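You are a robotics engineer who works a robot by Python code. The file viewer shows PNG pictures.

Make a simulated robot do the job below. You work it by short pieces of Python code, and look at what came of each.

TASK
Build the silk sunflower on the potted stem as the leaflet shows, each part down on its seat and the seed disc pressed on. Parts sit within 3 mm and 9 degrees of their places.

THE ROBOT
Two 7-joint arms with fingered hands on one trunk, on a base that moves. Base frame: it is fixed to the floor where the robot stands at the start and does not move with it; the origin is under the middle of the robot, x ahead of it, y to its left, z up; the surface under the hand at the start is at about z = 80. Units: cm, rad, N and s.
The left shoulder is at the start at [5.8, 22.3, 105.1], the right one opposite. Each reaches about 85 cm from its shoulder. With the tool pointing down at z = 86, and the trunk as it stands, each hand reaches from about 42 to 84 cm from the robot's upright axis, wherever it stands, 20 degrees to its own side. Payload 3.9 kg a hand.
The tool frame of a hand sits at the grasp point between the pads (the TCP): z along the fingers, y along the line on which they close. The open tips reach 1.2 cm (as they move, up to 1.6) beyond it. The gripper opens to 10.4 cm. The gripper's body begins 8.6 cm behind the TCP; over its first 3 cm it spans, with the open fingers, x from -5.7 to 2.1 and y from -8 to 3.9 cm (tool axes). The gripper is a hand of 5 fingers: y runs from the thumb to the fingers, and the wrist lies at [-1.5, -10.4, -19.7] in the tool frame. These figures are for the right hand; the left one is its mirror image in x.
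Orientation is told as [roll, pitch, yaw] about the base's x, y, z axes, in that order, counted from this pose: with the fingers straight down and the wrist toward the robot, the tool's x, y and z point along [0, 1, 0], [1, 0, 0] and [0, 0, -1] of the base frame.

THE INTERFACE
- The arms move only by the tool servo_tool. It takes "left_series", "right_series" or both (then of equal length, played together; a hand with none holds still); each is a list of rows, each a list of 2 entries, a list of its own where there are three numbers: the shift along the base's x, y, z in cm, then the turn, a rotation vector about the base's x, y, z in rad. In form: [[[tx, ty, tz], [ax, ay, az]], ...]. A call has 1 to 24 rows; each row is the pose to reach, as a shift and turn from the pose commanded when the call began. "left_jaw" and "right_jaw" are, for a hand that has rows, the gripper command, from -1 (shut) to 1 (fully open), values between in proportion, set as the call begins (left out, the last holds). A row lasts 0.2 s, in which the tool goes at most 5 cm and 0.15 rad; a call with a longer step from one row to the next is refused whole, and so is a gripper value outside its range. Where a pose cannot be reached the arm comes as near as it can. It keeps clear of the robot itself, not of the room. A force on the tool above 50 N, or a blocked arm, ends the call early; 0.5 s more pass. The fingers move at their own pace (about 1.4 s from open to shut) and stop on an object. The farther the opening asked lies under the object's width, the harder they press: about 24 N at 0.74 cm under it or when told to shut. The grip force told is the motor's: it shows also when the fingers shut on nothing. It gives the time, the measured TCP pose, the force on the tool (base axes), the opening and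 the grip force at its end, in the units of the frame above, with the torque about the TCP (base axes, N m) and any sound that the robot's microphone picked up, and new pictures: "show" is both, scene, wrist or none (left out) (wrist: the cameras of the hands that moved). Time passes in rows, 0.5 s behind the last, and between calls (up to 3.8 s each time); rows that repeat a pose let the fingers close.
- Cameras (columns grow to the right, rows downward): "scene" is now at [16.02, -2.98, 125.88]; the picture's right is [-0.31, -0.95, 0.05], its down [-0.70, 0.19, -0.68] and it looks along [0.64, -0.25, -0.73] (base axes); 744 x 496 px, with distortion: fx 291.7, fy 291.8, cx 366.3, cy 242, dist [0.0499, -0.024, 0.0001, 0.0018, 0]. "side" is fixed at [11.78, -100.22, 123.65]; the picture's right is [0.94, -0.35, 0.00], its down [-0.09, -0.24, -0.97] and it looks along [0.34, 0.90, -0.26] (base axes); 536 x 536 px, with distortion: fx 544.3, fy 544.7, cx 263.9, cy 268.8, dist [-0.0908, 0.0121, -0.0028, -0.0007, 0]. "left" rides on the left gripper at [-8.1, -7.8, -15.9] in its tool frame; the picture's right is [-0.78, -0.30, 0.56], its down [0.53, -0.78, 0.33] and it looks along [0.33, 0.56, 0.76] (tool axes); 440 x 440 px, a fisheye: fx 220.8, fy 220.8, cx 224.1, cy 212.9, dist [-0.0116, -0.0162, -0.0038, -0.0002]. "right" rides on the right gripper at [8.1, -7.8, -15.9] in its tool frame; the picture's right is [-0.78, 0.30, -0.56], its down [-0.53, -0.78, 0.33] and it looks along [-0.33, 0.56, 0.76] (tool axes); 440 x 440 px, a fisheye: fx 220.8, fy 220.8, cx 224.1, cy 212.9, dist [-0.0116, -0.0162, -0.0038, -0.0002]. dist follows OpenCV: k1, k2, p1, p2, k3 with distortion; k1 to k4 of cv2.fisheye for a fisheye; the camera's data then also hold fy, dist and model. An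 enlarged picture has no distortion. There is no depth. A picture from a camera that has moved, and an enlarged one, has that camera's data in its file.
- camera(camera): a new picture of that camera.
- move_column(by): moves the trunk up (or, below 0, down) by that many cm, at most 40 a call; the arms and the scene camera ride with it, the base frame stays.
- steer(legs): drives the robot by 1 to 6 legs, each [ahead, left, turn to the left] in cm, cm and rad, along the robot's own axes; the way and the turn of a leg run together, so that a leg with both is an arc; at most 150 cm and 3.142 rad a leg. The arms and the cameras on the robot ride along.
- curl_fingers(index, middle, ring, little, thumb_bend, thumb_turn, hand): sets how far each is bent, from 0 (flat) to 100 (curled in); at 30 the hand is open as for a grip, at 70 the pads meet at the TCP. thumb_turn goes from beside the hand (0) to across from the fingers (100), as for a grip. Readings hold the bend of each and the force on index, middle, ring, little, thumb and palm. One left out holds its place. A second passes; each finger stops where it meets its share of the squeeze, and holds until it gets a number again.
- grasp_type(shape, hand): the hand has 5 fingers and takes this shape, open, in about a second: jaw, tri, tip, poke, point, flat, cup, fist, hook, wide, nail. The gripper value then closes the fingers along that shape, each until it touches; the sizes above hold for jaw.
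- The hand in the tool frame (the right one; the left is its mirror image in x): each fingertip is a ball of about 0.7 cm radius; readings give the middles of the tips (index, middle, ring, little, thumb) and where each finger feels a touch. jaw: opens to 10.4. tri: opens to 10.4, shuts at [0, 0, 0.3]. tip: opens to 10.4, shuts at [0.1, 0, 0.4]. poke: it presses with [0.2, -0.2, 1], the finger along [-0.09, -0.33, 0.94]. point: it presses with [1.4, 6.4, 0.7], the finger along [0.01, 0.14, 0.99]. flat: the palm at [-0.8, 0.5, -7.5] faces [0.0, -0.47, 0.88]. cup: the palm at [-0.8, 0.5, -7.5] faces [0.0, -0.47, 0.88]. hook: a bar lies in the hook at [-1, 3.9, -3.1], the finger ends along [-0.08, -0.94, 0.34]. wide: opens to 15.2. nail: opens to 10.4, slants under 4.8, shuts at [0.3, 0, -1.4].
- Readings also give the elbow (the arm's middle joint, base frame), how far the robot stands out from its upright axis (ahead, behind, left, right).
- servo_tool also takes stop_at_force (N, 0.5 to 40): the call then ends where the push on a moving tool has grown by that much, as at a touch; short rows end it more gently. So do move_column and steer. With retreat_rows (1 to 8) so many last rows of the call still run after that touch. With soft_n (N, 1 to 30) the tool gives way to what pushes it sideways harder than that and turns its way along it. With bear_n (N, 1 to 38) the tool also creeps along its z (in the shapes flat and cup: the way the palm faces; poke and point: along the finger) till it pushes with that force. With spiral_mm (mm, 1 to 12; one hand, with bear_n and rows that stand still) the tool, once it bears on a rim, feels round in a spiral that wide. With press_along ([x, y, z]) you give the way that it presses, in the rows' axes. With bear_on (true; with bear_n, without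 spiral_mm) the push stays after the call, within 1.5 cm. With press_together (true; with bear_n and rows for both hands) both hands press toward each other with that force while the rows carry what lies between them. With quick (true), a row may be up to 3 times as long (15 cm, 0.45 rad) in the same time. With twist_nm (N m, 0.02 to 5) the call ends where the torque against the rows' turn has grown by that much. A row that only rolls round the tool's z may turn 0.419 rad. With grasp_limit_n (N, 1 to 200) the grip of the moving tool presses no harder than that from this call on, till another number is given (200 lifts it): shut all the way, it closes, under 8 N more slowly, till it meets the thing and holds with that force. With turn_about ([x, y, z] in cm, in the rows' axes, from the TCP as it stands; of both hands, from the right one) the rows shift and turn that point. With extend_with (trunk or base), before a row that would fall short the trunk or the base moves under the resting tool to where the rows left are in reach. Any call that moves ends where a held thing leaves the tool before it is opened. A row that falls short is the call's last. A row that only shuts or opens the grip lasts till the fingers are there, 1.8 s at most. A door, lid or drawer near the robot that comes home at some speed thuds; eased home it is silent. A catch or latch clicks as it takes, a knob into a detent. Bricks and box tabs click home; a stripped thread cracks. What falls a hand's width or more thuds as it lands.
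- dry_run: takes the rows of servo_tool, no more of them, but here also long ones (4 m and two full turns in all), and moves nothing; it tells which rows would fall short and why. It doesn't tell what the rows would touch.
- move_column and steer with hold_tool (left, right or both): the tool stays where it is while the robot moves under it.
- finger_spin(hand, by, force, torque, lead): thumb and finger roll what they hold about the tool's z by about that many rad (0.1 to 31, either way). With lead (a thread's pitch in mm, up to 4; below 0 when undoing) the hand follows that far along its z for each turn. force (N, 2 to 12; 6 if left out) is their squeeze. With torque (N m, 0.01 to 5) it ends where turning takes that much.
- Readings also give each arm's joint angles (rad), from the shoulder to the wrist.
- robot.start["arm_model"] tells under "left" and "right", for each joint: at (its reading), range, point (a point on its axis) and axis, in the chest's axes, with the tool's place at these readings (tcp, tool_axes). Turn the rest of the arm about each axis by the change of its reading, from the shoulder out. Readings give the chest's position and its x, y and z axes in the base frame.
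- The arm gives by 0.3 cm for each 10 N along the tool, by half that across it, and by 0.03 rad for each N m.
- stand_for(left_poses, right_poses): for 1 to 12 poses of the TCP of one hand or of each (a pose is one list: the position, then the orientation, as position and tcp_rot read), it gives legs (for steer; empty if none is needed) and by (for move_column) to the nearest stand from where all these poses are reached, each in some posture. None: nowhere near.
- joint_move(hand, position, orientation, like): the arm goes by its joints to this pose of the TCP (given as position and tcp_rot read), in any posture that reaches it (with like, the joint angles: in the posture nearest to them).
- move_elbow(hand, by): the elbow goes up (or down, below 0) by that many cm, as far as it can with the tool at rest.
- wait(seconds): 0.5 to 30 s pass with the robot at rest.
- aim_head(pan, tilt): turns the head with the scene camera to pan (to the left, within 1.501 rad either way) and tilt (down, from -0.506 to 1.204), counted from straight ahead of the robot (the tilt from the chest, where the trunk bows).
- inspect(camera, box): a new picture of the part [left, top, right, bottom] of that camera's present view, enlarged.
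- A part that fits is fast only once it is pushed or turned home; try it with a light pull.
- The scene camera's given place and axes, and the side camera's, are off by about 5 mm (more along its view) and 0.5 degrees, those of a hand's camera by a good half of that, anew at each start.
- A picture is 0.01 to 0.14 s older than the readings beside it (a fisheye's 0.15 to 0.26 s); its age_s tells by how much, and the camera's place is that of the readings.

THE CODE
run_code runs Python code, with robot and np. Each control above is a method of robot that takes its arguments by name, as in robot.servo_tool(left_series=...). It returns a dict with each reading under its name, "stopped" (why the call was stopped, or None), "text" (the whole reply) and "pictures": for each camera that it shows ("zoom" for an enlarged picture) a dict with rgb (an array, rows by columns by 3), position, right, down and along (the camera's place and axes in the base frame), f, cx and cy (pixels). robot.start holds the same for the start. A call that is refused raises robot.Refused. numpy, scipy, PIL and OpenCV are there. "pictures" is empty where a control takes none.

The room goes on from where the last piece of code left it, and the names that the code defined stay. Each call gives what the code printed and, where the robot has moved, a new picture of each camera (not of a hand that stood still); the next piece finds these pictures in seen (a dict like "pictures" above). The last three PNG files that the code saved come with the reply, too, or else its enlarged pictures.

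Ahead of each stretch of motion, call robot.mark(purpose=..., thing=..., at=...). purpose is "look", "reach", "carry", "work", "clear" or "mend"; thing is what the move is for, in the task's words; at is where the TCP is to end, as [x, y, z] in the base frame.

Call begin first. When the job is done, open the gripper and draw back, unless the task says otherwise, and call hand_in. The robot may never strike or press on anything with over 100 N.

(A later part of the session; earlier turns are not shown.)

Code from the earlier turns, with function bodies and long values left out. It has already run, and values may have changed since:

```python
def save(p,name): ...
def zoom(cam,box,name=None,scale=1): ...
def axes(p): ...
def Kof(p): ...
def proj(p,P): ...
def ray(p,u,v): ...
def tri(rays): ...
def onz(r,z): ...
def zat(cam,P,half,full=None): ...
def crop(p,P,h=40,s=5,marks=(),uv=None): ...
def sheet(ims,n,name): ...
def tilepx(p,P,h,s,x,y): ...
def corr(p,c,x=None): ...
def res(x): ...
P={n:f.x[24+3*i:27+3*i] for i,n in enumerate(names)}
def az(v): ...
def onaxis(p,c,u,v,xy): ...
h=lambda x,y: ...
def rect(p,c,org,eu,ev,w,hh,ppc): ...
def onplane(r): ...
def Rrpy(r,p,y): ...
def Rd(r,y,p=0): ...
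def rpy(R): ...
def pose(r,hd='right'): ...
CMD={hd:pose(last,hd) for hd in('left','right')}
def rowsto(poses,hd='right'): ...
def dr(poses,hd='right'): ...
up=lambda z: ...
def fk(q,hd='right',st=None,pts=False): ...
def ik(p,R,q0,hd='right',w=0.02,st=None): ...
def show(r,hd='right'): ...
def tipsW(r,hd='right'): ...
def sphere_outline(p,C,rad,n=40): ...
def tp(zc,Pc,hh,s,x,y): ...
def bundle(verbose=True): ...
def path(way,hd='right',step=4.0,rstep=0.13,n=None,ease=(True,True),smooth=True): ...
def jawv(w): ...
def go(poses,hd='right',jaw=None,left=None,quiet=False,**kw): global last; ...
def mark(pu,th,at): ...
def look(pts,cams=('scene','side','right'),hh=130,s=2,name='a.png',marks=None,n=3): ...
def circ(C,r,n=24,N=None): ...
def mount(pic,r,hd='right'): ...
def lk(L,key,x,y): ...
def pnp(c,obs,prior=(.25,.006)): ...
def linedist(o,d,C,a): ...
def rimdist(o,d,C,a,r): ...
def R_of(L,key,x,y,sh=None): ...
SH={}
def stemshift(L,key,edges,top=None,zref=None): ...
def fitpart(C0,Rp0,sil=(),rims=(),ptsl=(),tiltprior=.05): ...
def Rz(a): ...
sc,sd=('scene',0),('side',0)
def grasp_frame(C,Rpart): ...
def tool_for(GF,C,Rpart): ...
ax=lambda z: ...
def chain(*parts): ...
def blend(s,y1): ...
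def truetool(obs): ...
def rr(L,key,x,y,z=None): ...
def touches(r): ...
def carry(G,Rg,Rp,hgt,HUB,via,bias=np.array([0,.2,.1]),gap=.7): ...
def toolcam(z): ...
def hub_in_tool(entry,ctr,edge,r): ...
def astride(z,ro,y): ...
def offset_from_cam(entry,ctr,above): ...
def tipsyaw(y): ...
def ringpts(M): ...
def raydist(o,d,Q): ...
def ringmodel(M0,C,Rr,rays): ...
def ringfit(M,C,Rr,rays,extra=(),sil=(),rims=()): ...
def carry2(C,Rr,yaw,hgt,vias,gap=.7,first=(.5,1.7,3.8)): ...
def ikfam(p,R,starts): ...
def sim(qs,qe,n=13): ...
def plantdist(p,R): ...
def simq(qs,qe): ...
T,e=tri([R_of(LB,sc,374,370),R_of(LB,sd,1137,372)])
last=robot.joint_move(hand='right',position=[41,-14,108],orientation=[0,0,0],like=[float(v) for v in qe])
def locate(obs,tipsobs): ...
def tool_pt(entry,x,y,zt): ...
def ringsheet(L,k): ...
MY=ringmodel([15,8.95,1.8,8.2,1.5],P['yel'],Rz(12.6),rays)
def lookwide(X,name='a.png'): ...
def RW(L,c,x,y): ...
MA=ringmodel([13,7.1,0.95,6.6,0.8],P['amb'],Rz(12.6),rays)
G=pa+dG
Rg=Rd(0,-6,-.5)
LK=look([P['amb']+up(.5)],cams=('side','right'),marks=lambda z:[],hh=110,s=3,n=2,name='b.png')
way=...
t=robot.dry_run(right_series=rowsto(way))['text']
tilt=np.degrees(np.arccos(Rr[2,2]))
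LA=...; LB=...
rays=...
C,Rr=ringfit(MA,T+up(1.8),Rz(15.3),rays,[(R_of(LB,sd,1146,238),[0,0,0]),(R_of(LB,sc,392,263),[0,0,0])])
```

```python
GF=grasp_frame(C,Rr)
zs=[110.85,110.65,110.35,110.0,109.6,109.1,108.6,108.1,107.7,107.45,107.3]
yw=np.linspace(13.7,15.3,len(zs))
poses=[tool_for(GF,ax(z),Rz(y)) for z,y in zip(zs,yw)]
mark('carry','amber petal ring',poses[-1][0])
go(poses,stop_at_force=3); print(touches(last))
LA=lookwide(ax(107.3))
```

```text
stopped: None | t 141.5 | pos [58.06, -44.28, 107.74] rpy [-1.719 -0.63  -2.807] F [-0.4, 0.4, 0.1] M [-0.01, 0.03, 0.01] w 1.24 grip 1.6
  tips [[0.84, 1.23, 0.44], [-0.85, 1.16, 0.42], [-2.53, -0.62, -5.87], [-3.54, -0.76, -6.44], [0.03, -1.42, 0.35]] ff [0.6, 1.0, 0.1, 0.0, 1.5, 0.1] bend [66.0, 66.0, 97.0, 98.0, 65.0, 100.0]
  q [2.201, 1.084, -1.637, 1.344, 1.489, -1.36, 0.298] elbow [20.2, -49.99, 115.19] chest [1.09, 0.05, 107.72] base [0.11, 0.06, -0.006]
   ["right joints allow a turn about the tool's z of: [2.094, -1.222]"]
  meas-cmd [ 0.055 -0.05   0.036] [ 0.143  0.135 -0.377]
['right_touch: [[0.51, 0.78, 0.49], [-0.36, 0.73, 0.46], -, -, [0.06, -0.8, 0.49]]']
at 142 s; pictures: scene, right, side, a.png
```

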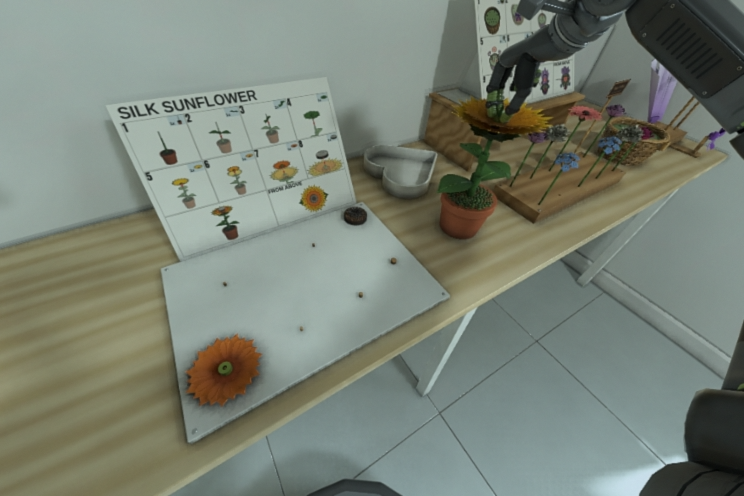

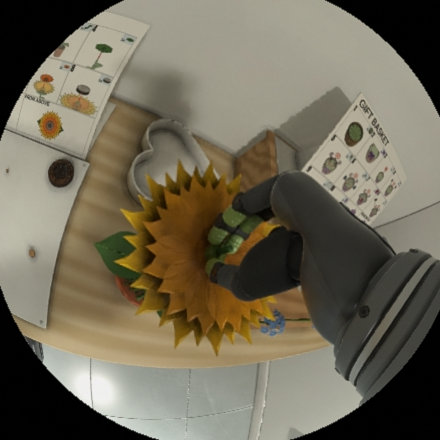

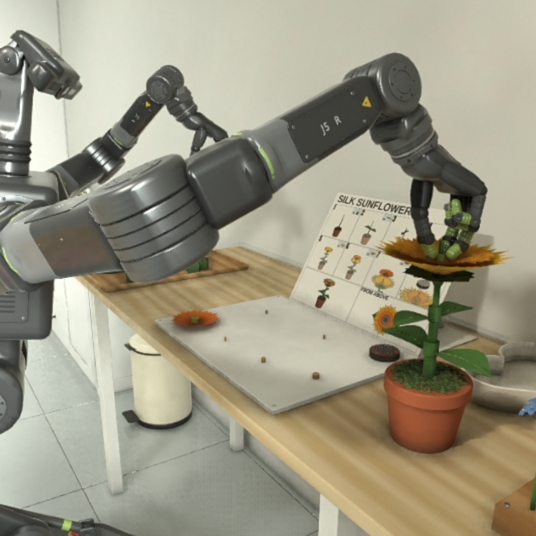

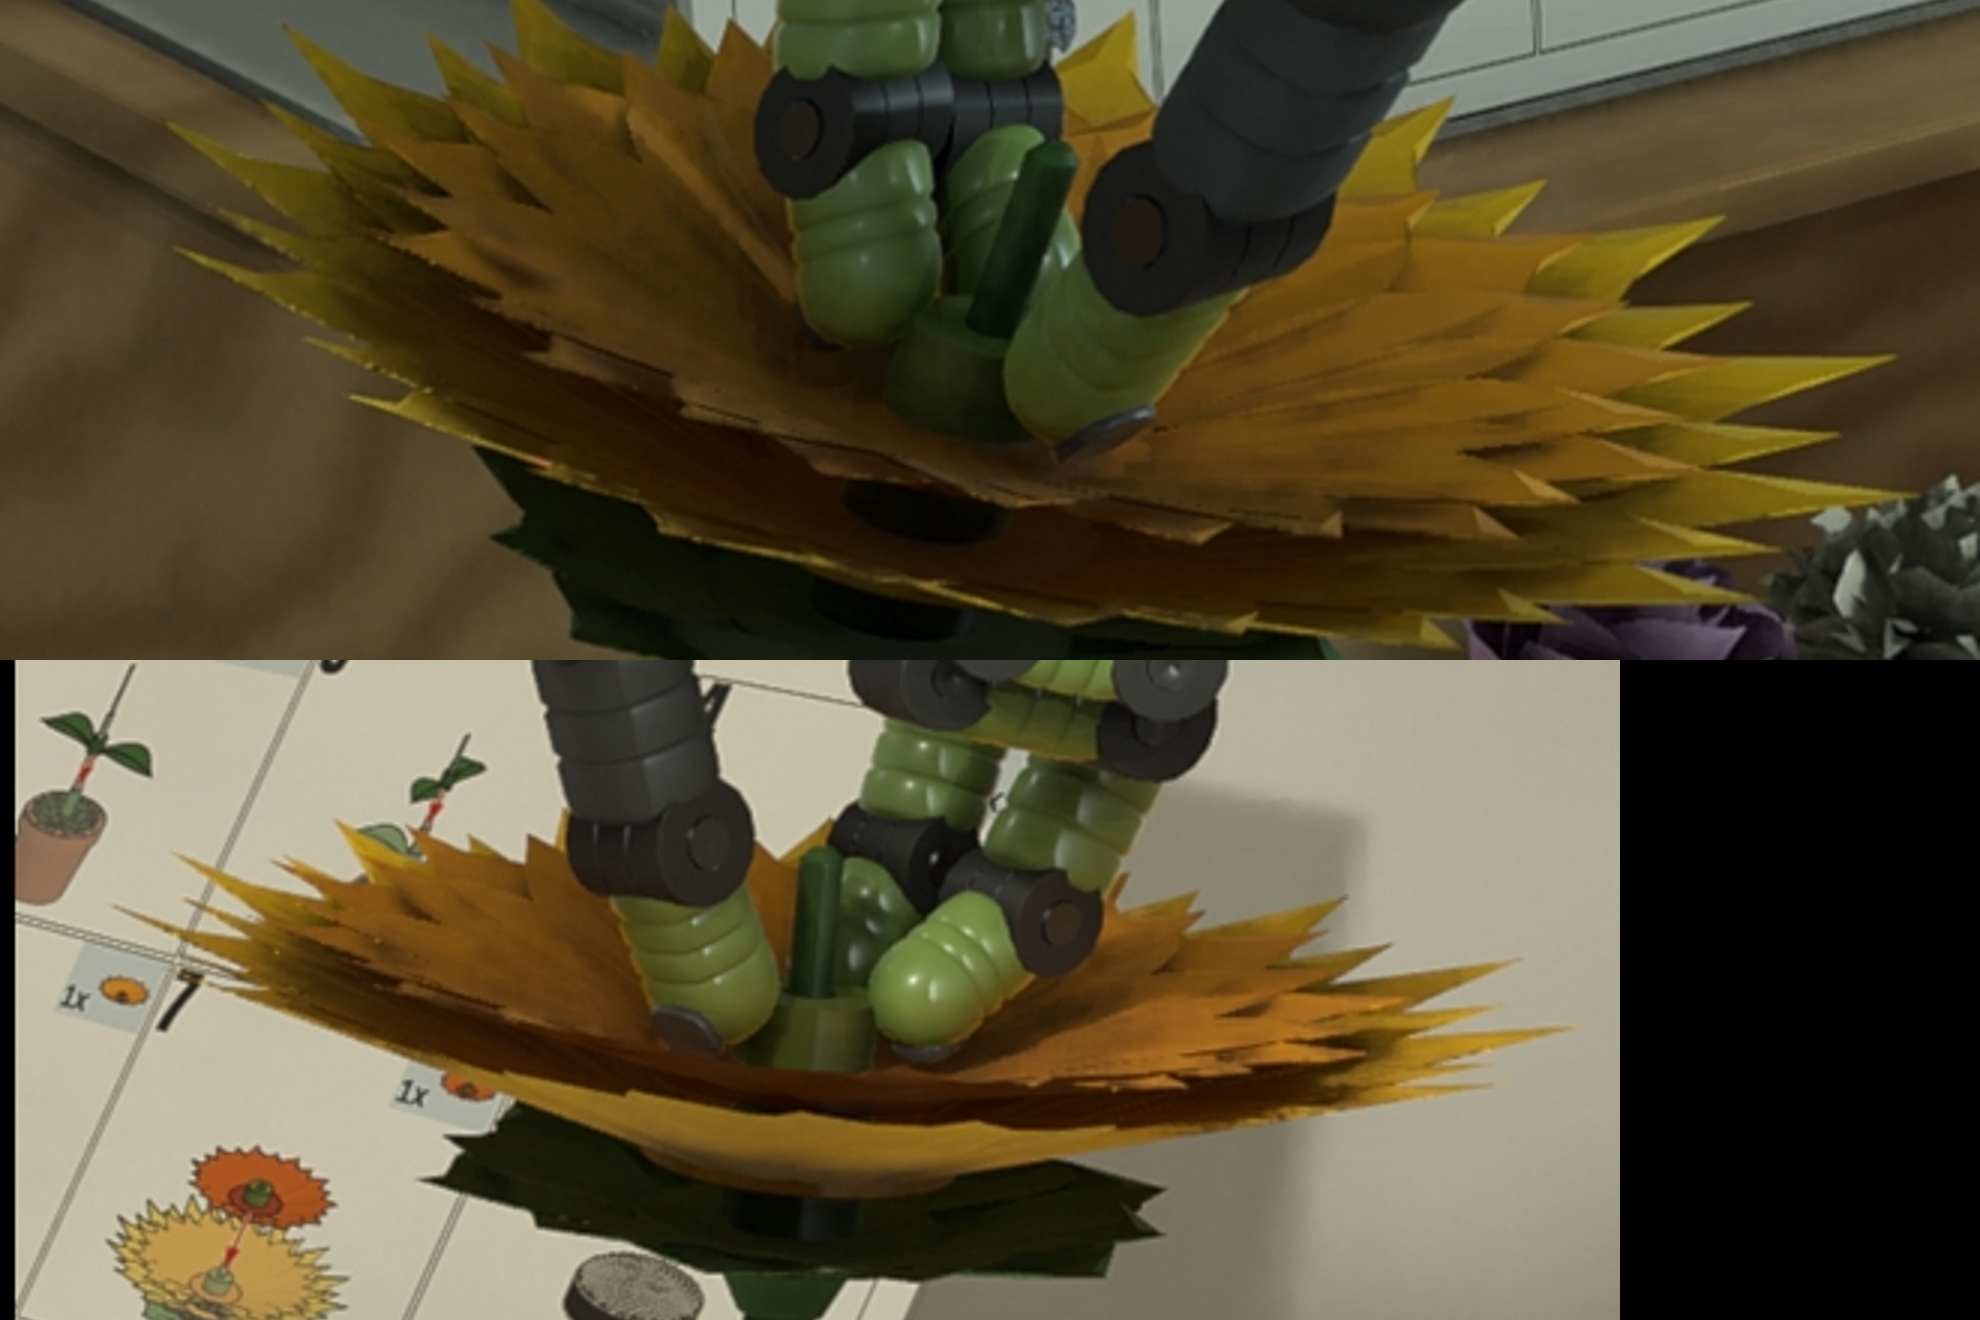

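```python
SH.clear()
rays=[RW(LA,'scene',x,y) for x,y in [(489,42),(443,98),(347,116),(383,187),(364,235),(627,48),(731,17),(1439,191),(1587,236),(1624,306),(1727,360),(1669,418),(1701,469),(1577,500),(1516,538)]]
rays+=[RW(LA,'side',x,y) for x,y in [(529,834),(407,827),(272,859),(1207,911),(1326,932),(1411,1000),(1128,873)]]
C,Rr=ringfit(MA,ax(107.3),Rz(15.3),rays,[(RW(LA,'side',813,997),[0,0,0]),(RW(LA,'scene',990,326),[0,0,0])])
print(C-ax(C[2]))
print(tri([RW(LA,'scene',1057,143),RW(LA,'side',822,849)]),T)
```

```text
res [-0.03 -0.01 -0.05 -0.    0.02 -0.04 -0.01  0.01 -0.04 -0.02  0.04 -0.1  -0.03  0.08 -0.19 -0.03 -0.03 -0.03 -0.03 -0.04 -0.01 -0.01 -0.01 -0.01
  0.02  0.01  0.03  0.02  0.01  0.01  0.02 -0.01  0.06  0.05 -0.02  0.14  0.02 -0.05  0.14 -0.01 -0.05  0.09 -0.02 -0.05  0.07 -0.01  0.01  0.01
 -0.01  0.02  0.03  0.   -0.    0.   -0.   -0.   -0.   -0.01  0.01  0.02 -0.03  0.07  0.13  0.01 -0.    0.02 -0.05  0.03 -0.04 -0.02 -0.04  0.04]
top [ 58.219 -44.008 107.299] axis [ 0.019 -0.02   1.   ] tilt deg 1.5846151080369992 yaw 17.285171207960705
[0, 1, 2, 3, 4, 25, 24, 19, 18, 17, 16, 15, 14, 13, 12, 5, 6, 8, 25, 24, 22, 0]
[-0.021 -0.021  0.   ]
(array([ 58.234, -43.98 , 109.226]), [0.03, 0.03]) [ 58.24  -43.987 109.241]
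at 142 s; pictures: none, as the robot has not moved
```

```python
P['org']=np.array([38.002,10.005,82.225])
pa,Ra=CMD['right']
wayA=[(pa+up(.0),Ra),(pa+up(.15),Ra),(pa+up(.7),Ra),(pa+up(2.0),Ra),(pa+up(3.8),Ra)]
Rg=Rd(0,8,-.8); G=P['org']+up(.3)-[.1,.05,0]
wayB=chain(wayA,lambda:path([(np.array([56.8,-40,112.8]),Rd(-.8,-2,-.7)),(np.array([51.5,-26,110.5]),Rd(0,1,-.8)),(np.array([44,-6,101]),Rd(0,5,-.8)),(G+[.6,-1.6,7.5],Rd(0,7.5,-.8)),(G+up(2.4),Rg)],step=4.8,ease=(False,True)))
t=robot.dry_run(right_series=rowsto(wayB))['text']; print(len(wayB),t)
t2=robot.dry_run(right_series=rowsto(wayB[4::2]+[(G,Rg),(G+up(10),Rg),(np.array([44,-8,105]),Rd(0,3)),(np.array([52,-28,112]),Rd(0,-2)),(T+up(2.3),Rd(0,-4.4)),(T+up(-.5),Rd(0,-4.4))]))['text']; print(t2)
for p_,R_ in wayB: print(p_,np.degrees(rpy(R_)).round(1))
```

```text
21 every row is in reach
right fingertips at the last pose, as now bent (base frame): [[39.0, 11.0, 84.6], [39.3, 9.3, 84.6], [37.6, 7.4, 90.9], [37.6, 6.3, 91.5], [36.6, 9.8, 84.7]]
every row is in reach
right fingertips at the last pose, as now bent (base frame): [[59.6, -43.2, 108.4], [59.4, -44.9, 108.4], [57.5, -46.4, 114.7], [57.2, -47.5, 115.3], [56.9, -43.9, 108.5]]
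[ 58.005 -44.23  107.704] [-1.9 -0.8 -2.4]
[ 58.005 -44.23  107.854] [-1.9 -0.8 -2.4]
[ 58.005 -44.23  108.404] [-1.9 -0.8 -2.4]
[ 58.005 -44.23  109.704] [-1.9 -0.8 -2.4]
[ 58.005 -44.23  111.504] [-1.9 -0.8 -2.4]
[ 56.825 -40.079 112.799] [-0.8 -0.7 -2. ]
[ 55.338 -35.81  112.513] [-0.4 -0.7 -1.3]
[ 53.716 -31.638 111.799] [-0.1 -0.8 -0.3]
[ 52.081 -27.515 110.864] [-0.  -0.8  0.7]
[ 50.524 -23.403 109.766] [ 0.  -0.8  1.5]
[ 49.026 -19.404 108.252] [ 0.  -0.8  2.4]
[ 47.576 -15.521 106.417] [ 0.  -0.8  3.2]
[ 46.159 -11.733 104.371] [ 0.  -0.8  3.9]
[ 44.759  -8.008 102.2  ] [ 0.  -0.8  4.6]
[ 43.353  -4.299 100.006] [-0.  -0.8  5.3]
[41.926 -0.572 97.856] [-0.  -0.8  5.9]
[40.531  3.056 95.525] [-0.  -0.8  6.5]
[39.257  6.372 92.719] [-0.  -0.8  7.1]
[38.333  8.804 89.045] [ 0.  -0.8  7.6]
[38.007  9.672 86.251] [ 0.  -0.8  7.9]
[37.902  9.955 84.925] [ 0.  -0.8  8. ]
at 142 s; pictures: scene, side
```

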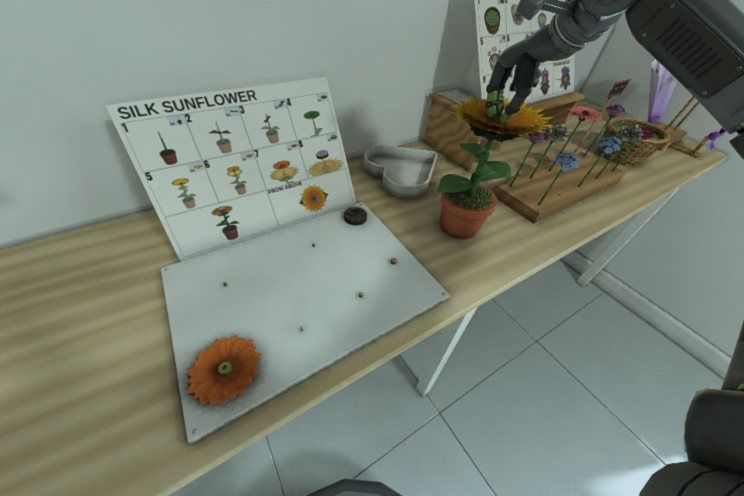

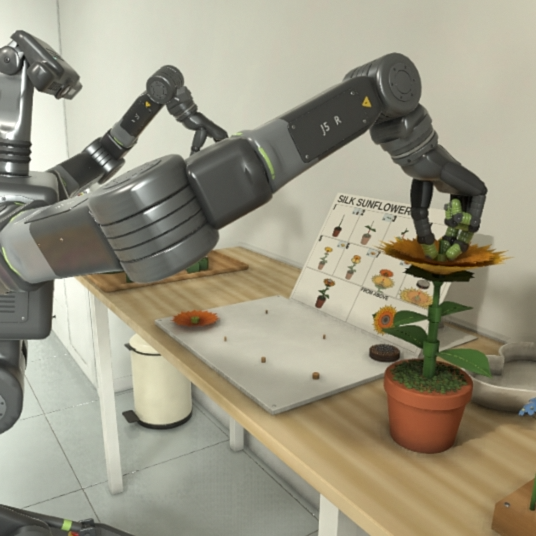

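```python
wayA=[(pa+up(.0),Ra),(pa+up(.15),Ra),(pa+up(.7),Ra),(pa+up(2.0),Ra),(pa+up(3.8),Ra)]
mark('clear','amber petal ring',wayA[-1][0]); go(wayA,jaw=jawv(2.4))
wayB=path([(np.array([56.8,-40,112.4]),Rd(-.8,-2,-.7)),(np.array([51.5,-26,110.3]),Rd(0,1,-.8)),(np.array([44,-6,101]),Rd(0,5,-.8)),(G+[.6,-1.6,7.5],Rd(0,7.5,-.8)),(G+up(2.4),Rg)],step=4.8)
if not last['stopped']:
    mark('reach','orange petal ring',G); go(wayB)
    print(tipsW(last)[[0,1,4]])
    LK=look([P['org']+up(1.2)],cams=('scene','side','right','left'),marks=lambda z:[(proj(z,P['org']),(255,0,0))],hh=165,s=2,n=2,name='b.png')
    LS=lookwide(ax(107.3))
```

```text
stopped: None | t 143.9 | pos [58.08, -44.28, 111.51] rpy [-1.604 -0.573 -2.807] F [-0.1, 0.7, 0.3] M [0.0, -0.03, 0.02] w 2.15 grip 0.1
  tips [[0.9, 1.91, 0.57], [-0.8, 1.89, 0.44], [-2.48, -0.61, -5.61], [-3.72, -0.81, -6.18], [-0.01, -2.09, 0.33]] ff [0.0, 0.0, 0.1, 0.0, 0.0, 0.0] bend [60.0, 60.0, 95.0, 96.0, 62.0, 100.0]
  q [2.255, 1.03, -1.627, 1.253, 1.511, -1.422, 0.257] elbow [20.8, -49.36, 116.9] chest [1.19, 0.01, 108.09] base [0.11, 0.06, -0.006]
   ["right joints allow a turn about the tool's z of: [1.92, -1.047]"]
  meas-cmd [ 0.075 -0.05   0.006] [ 0.26   0.187 -0.376]
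stopped: None | t 148.4 | pos [37.87, 9.91, 85.07] rpy [ 0.344 -0.573  7.678] F [0.7, 0.4, -0.6] M [0.0, 0.01, 0.03] w 2.15 grip 0.1
  tips [[0.9, 1.91, 0.57], [-0.8, 1.89, 0.44], [-2.51, -0.69, -5.62], [-3.72, -0.81, -6.18], [-0.01, -2.09, 0.33]] ff [0.0, 0.0, 0.0, 0.0, 0.1, 0.0] bend [60.0, 60.0, 95.0, 96.0, 62.0, 100.0]
  q [1.977, -0.007, -1.852, 2.025, 1.061, -1.433, 2.005] elbow [36.71, -19.85, 115.46] chest [1.23, 0.15, 107.82] base [0.11, 0.06, -0.006]
   ["right joints allow a turn about the tool's z of: [1.396, -1.222]"]
  meas-cmd [-0.032 -0.045  0.145] [ 0.31   0.272 -0.318]
[[39.648 11.061 84.525]
 [39.854  9.373 84.644]
 [35.803  9.623 84.719]]
at 148 s; pictures: scene, right, side, b.png, a.png
```

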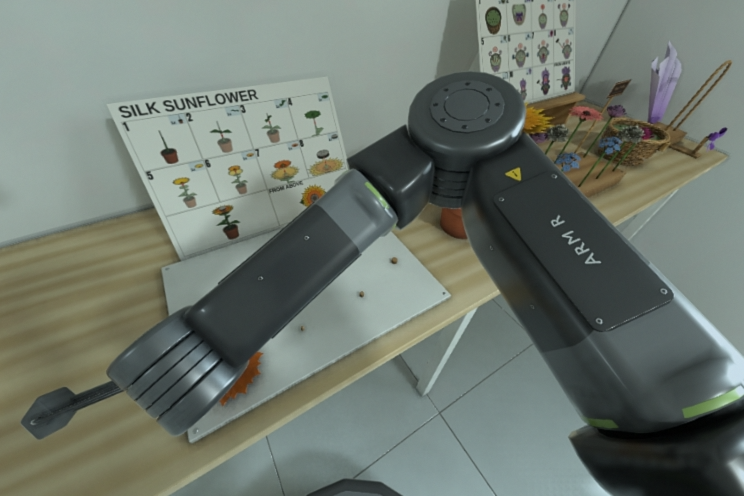

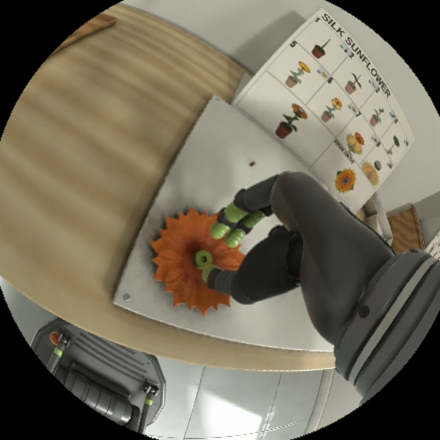

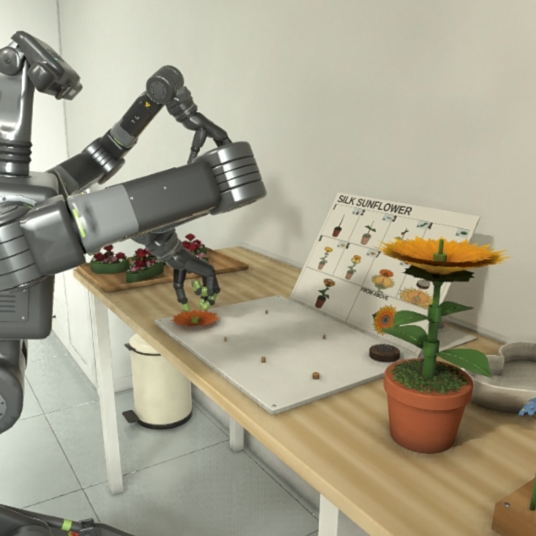

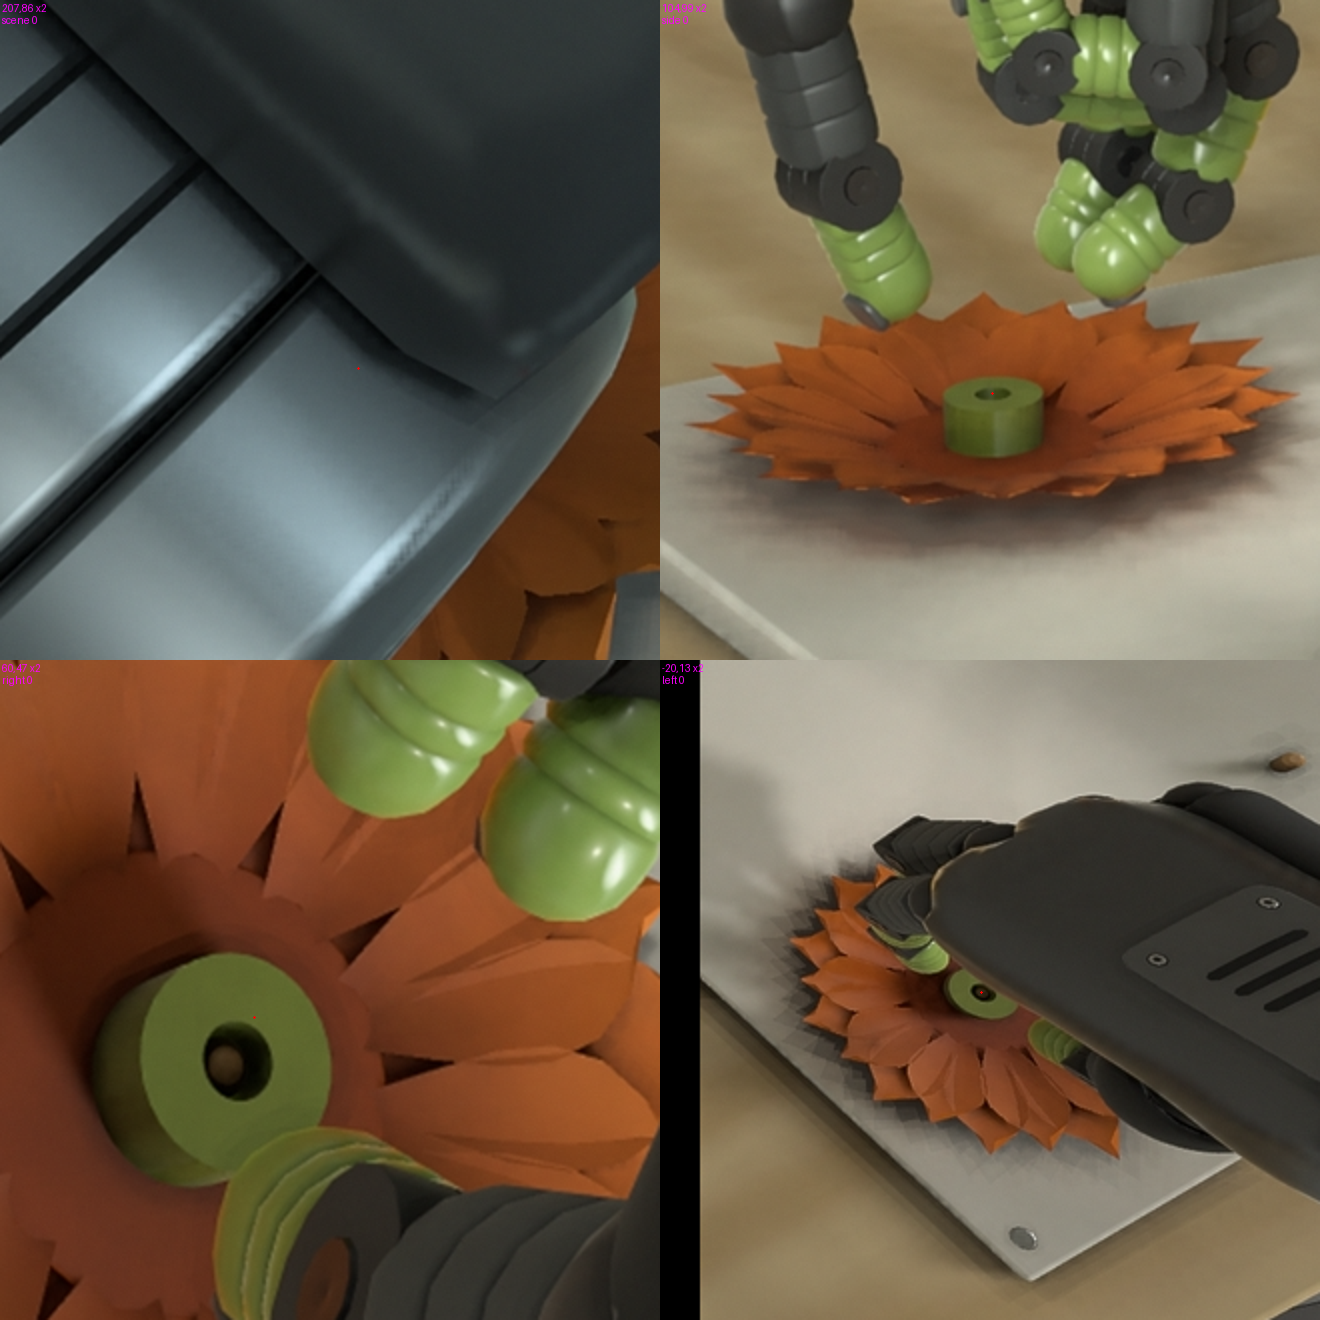

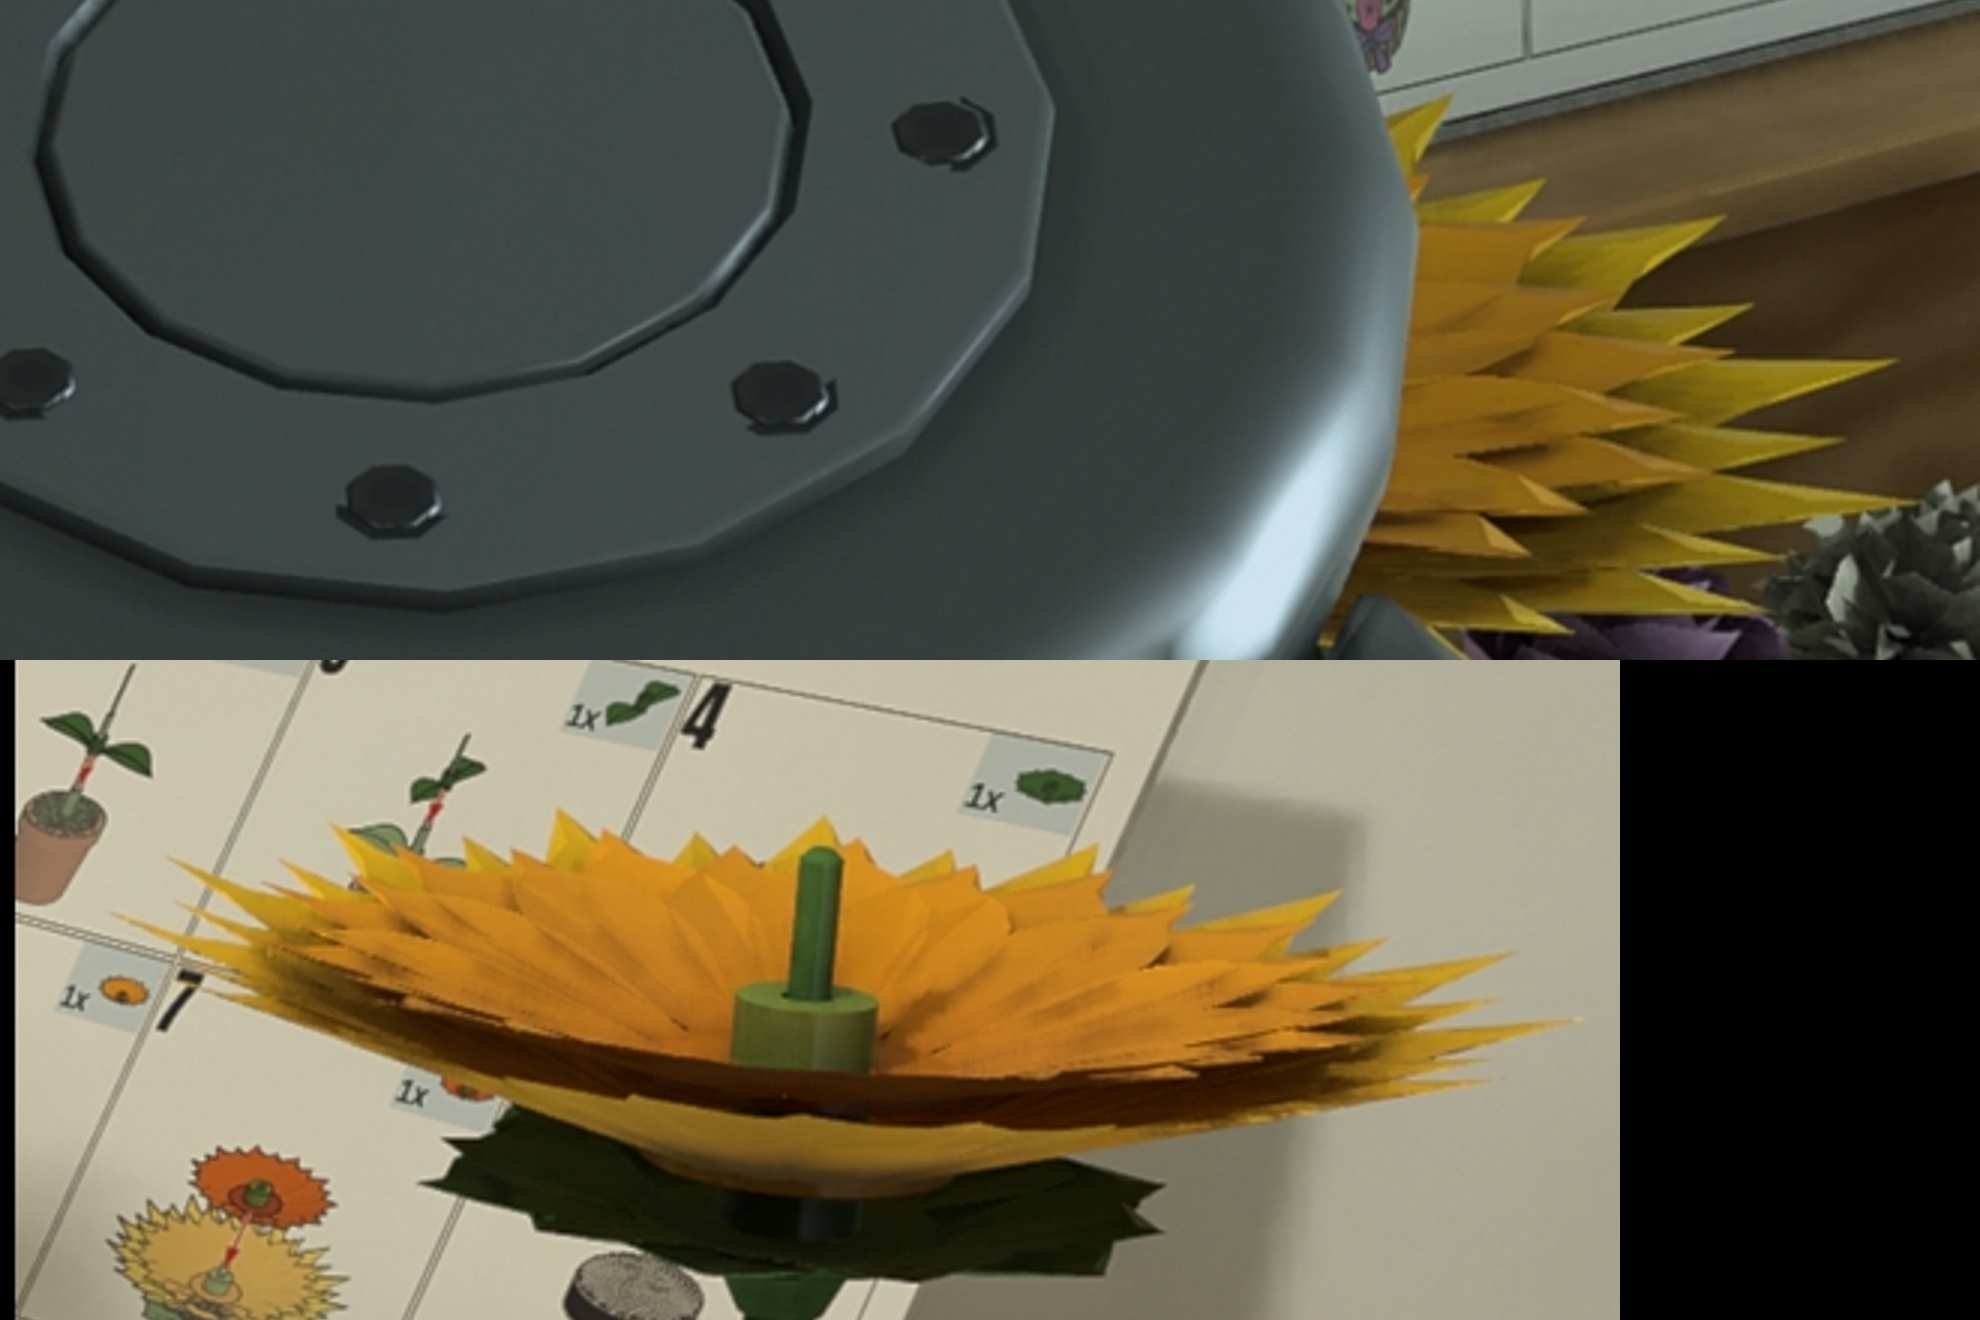

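```python
SH.clear()
rays=[RW(LS,'scene',x,y) for x,y in [(1426,175),(1587,217),(1631,291),(1735,352),(1682,416),(1715,476),(1587,512),(1533,557)]]
rays+=[RW(LS,'side',x,y) for x,y in [(604,828),(512,847),(397,847),(349,875),(735,846),(975,865),(1113,872),(1192,904),(1305,923),(1324,961),(1408,985),(1197,1077)]]
C,Rr=ringfit(MA,ax(107.3),Rz(17),rays,[(RW(LS,'side',806,995),[0,0,0])])
rays=[RW(LS,'scene',x,y) for x,y in [(1453,94),(1547,180),(1727,214),(1755,304),(1900,360),(1846,439),(1787,558),(1571,632)]]
rays+=[RW(LS,'side',x,y) for x,y in [(558,808),(465,837),(331,822),(167,857),(108,912),(827,816),(1097,843),(1194,885),(1342,890),(1391,938),(1516,952),(1585,1020)]]
C,Rr=ringfit(MY,ax(106.16),Rz(-21.5),rays)
to=[(0,'side',lk(LK,('side',0),1072,233)),(1,'side',lk(LK,('side',0),1112,259)),(2,'side',lk(LK,('side',0),893,282)),(0,'right',lk(LK,('right',0),388,738)),(1,'right',lk(LK,('right',0),564,840)),(2,'right',lk(LK,('right',0),318,1243))]
W,ctr=locate([(P['org'],lk(LK,('right',0),237,1061))],to); print(W,'need',P['org']-ctr)
```

```text
res [-0.01 -0.02  0.02 -0.04 -0.02 -0.03 -0.05 -0.01 -0.08 -0.01  0.   -0.03  0.02  0.    0.03  0.02 -0.01  0.04  0.   -0.02  0.04 -0.01 -0.01 -0.01
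  0.02 -0.01  0.02  0.01 -0.01  0.01 -0.05  0.02 -0.06 -0.04  0.03 -0.01  0.01 -0.01 -0.01  0.02 -0.02  0.    0.   -0.01 -0.02  0.02 -0.02 -0.01
  0.    0.03  0.1  -0.02  0.06  0.14 -0.03  0.05  0.08 -0.05  0.04 -0.02 -0.   -0.   -0.01]
top [ 58.183 -43.96  107.253] axis [0.007 0.005 1.   ] tilt deg 0.48744719012211857 yaw 18.77908688621647
[19, 18, 17, 16, 15, 14, 13, 12, 4, 5, 6, 7, 3, 1, 0, 25, 24, 23, 22, 18]
res [ 0.01 -0.    0.02 -0.    0.   -0.   -0.02 -0.02  0.   -0.01 -0.01 -0.02 -0.01  0.   -0.02 -0.01 -0.   -0.01  0.   -0.    0.    0.01 -0.02  0.05
  0.01 -0.    0.01 -0.   -0.   -0.01  0.   -0.01 -0.02 -0.01  0.01  0.01 -0.05  0.01 -0.07 -0.   -0.   -0.02  0.01 -0.01  0.02  0.01 -0.01  0.
  0.01 -0.    0.02 -0.01  0.01 -0.   -0.01  0.02  0.04 -0.03  0.03  0.01]
top [ 58.247 -44.014 106.155] axis [0.003 0.005 1.   ] tilt deg 0.35998390863392227 yaw -21.160677793282957
[26, 25, 24, 23, 22, 21, 19, 17, 8, 9, 10, 12, 14, 6, 4, 3, 2, 1, 0, 28]
true-cmd [0.246 0.013 0.356] [0.016 0.018 0.018] res [0.4 0.6 0.1 0.7 0.3 0.2 0.4]
tips tool [[0.921163736160534, 1.805416105431753, 0.6260074561837676], [-0.8372516433426008, 1.856163036165466, 0.570741957709108], [0.0030415677582133595, -2.041014759936197, 0.5784413208027596]]
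[[39.816 11.134 84.68 ]
 [40.111  9.4   84.735]
 [36.135  9.688 84.674]] need [-0.196  0.007 -2.468]
at 148 s; pictures: none, as the robot has not moved
```

```python
pa,Ra=CMD['right']; Rg=Rd(-.3,8,-.5); dG=P['org']-ctr+up(-.03); G=pa+dG
go([(pa+dG*[1,1,.3],Rg),(pa+dG*[1,1,.62],Rg),(G+up(.5),Rg),(G+up(.2),Rg),(G,Rg)],jaw=jawv(2.05),stop_at_force=7); print(touches(last))
if not last['stopped']:
    go([(G,Rg)],jaw=-1,grasp_limit_n=1.8); print(touches(last))
LK=look([P['org']],cams=('side','right'),marks=lambda z:[],hh=110,s=3,n=2,name='b.png')
```

```text
stopped: stopped in row 5 (right hand): the force on the tool changed by as much as was asked; the commanded pose now lies on the row's line, as far along as the tool got | t 150.4 | pos [37.86, 10.03, 82.72] rpy [-0.172 -0.229  8.079] F [-0.6, 0.2, -0.1] M [-0.01, 0.03, -0.04] w 1.81 grip 0.1
  tips [[0.87, 1.7, 0.52], [-0.81, 1.64, 0.42], [-2.51, -0.69, -5.62], [-3.72, -0.81, -6.18], [0.02, -1.81, 0.32]] ff [0.0, 0.0, 0.1, 0.0, 0.2, 0.1] bend [62.0, 62.0, 95.0, 96.0, 63.0, 100.0]
  q [1.89, -0.012, -1.861, 2.014, 0.988, -1.464, 1.993] elbow [37.59, -19.82, 112.42] chest [1.24, 0.16, 107.78] base [0.11, 0.06, -0.006]
   ["right joints allow a turn about the tool's z of: [1.396, -1.222]", "stopped in row 5 (right hand): the force on the tool changed by as much as was asked; the commanded pose now lies on the row's line, as far along as the tool got"]
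  meas-cmd [0. 0. 0.] [0. 0. 0.]
['right_touch: [-, -, -, -, [0.46, -2.12, 1.23]]']
at 150 s; pictures: scene, right, side, b.png
```

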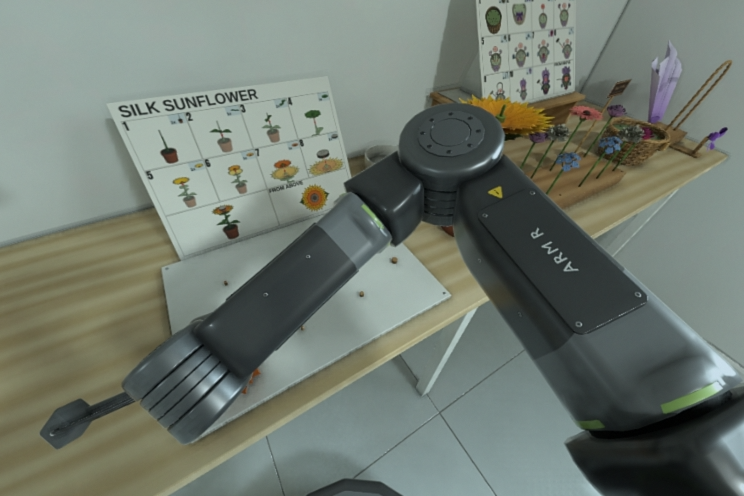

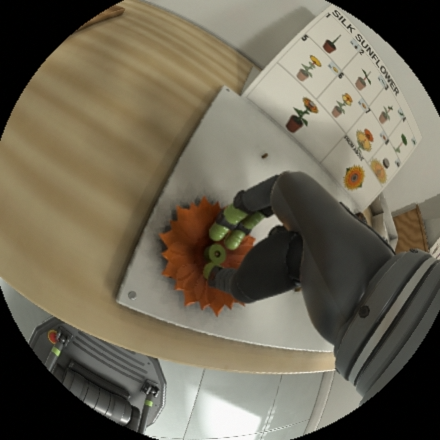

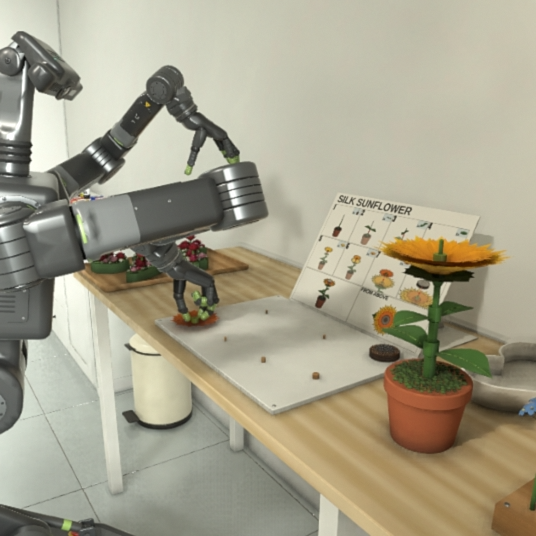

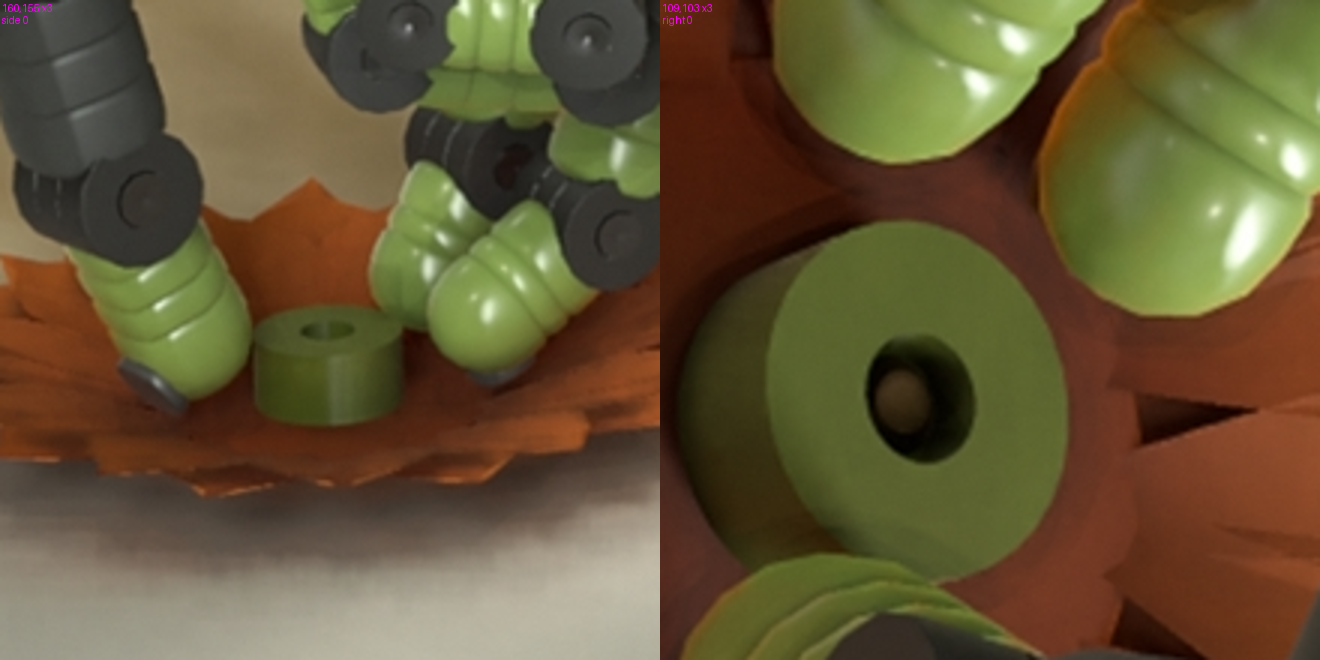

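```python
pa,Rg=CMD['right']; G=pa+up(-.08)
go([(G,Rg)],jaw=-1,grasp_limit_n=1.8); print(touches(last))
ff=last['right_finger forces']
if not last['stopped'] and min(ff[0],ff[1],ff[4])>.3:
    mark('carry','orange petal ring',ax(108.9))
    go([(G+up(.12),Rg),(G+up(.22),Rg),(G+up(.4),Rg),(G+up(.7),Rg)]); print(touches(last))
LK=look([P['org']+up(.5)],cams=('side','right'),marks=lambda z:[],hh=110,s=3,n=2,name='b.png')
LA=look([P['org']+up(.5)],cams=('side','right'),marks=lambda z:[],hh=220,s=2,n=2,name='a.png')
```

```text
stopped: None | t 151.2 | pos [37.9, 10.06, 82.67] rpy [-0.172 -0.286  8.079] F [0.5, 0.3, 2.0] M [-0.02, 0.0, 0.0] w 0.84 grip 2.3
  tips [[0.93, 1.04, 0.53], [-0.75, 1.21, 0.3], [-2.51, -0.69, -5.62], [-3.72, -0.81, -6.18], [-0.01, -1.44, 0.31]] ff [1.9, 1.7, 0.1, 0.0, 2.7, 0.0] bend [66.0, 66.0, 95.0, 96.0, 65.0, 100.0]
  q [1.89, -0.014, -1.862, 2.012, 0.986, -1.466, 1.995] elbow [37.35, -20.08, 112.34] chest [1.27, 0.16, 107.78] base [0.11, 0.06, -0.006]
   ["right joints allow a turn about the tool's z of: [1.396, -1.222]"]
  meas-cmd [0.04 0.03 0.03] [ 0.008 -0.057  0.   ]
['right_touch: [[0.55, 0.64, 0.52], [-0.58, 0.71, 0.53], -, -, [-0.06, -0.96, 0.55]]']
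stopped: None | t 153.1 | pos [37.76, 9.95, 83.35] rpy [-0.172 -0.286  8.079] F [0.5, -0.1, 1.5] M [-0.05, 0.01, 0.0] w 0.97 grip 1.9
  tips [[0.84, 0.92, 0.34], [-0.86, 1.03, 0.28], [-2.49, -0.67, -5.82], [-3.61, -0.75, -6.43], [0.05, -1.19, 0.2]] ff [1.2, 0.5, 0.0, 0.0, 1.0, 0.0] bend [69.0, 68.0, 97.0, 98.0, 66.0, 100.0]
  q [1.899, -0.009, -1.848, 2.018, 1.0, -1.471, 1.986] elbow [37.51, -20.11, 112.74] chest [1.24, 0.16, 107.78] base [0.11, 0.06, -0.006]
   ["right joints allow a turn about the tool's z of: [1.396, -1.222]"]
  meas-cmd [-0.1  -0.08  0.01] [ 0.008 -0.057  0.   ]
['right_touch: [[0.7, 0.52, 0.64], [-0.64, 0.54, 0.58], -, -, [0.12, -1.0, 0.93]]']
at 153 s; pictures: scene, right, side, b.png, a.png
```

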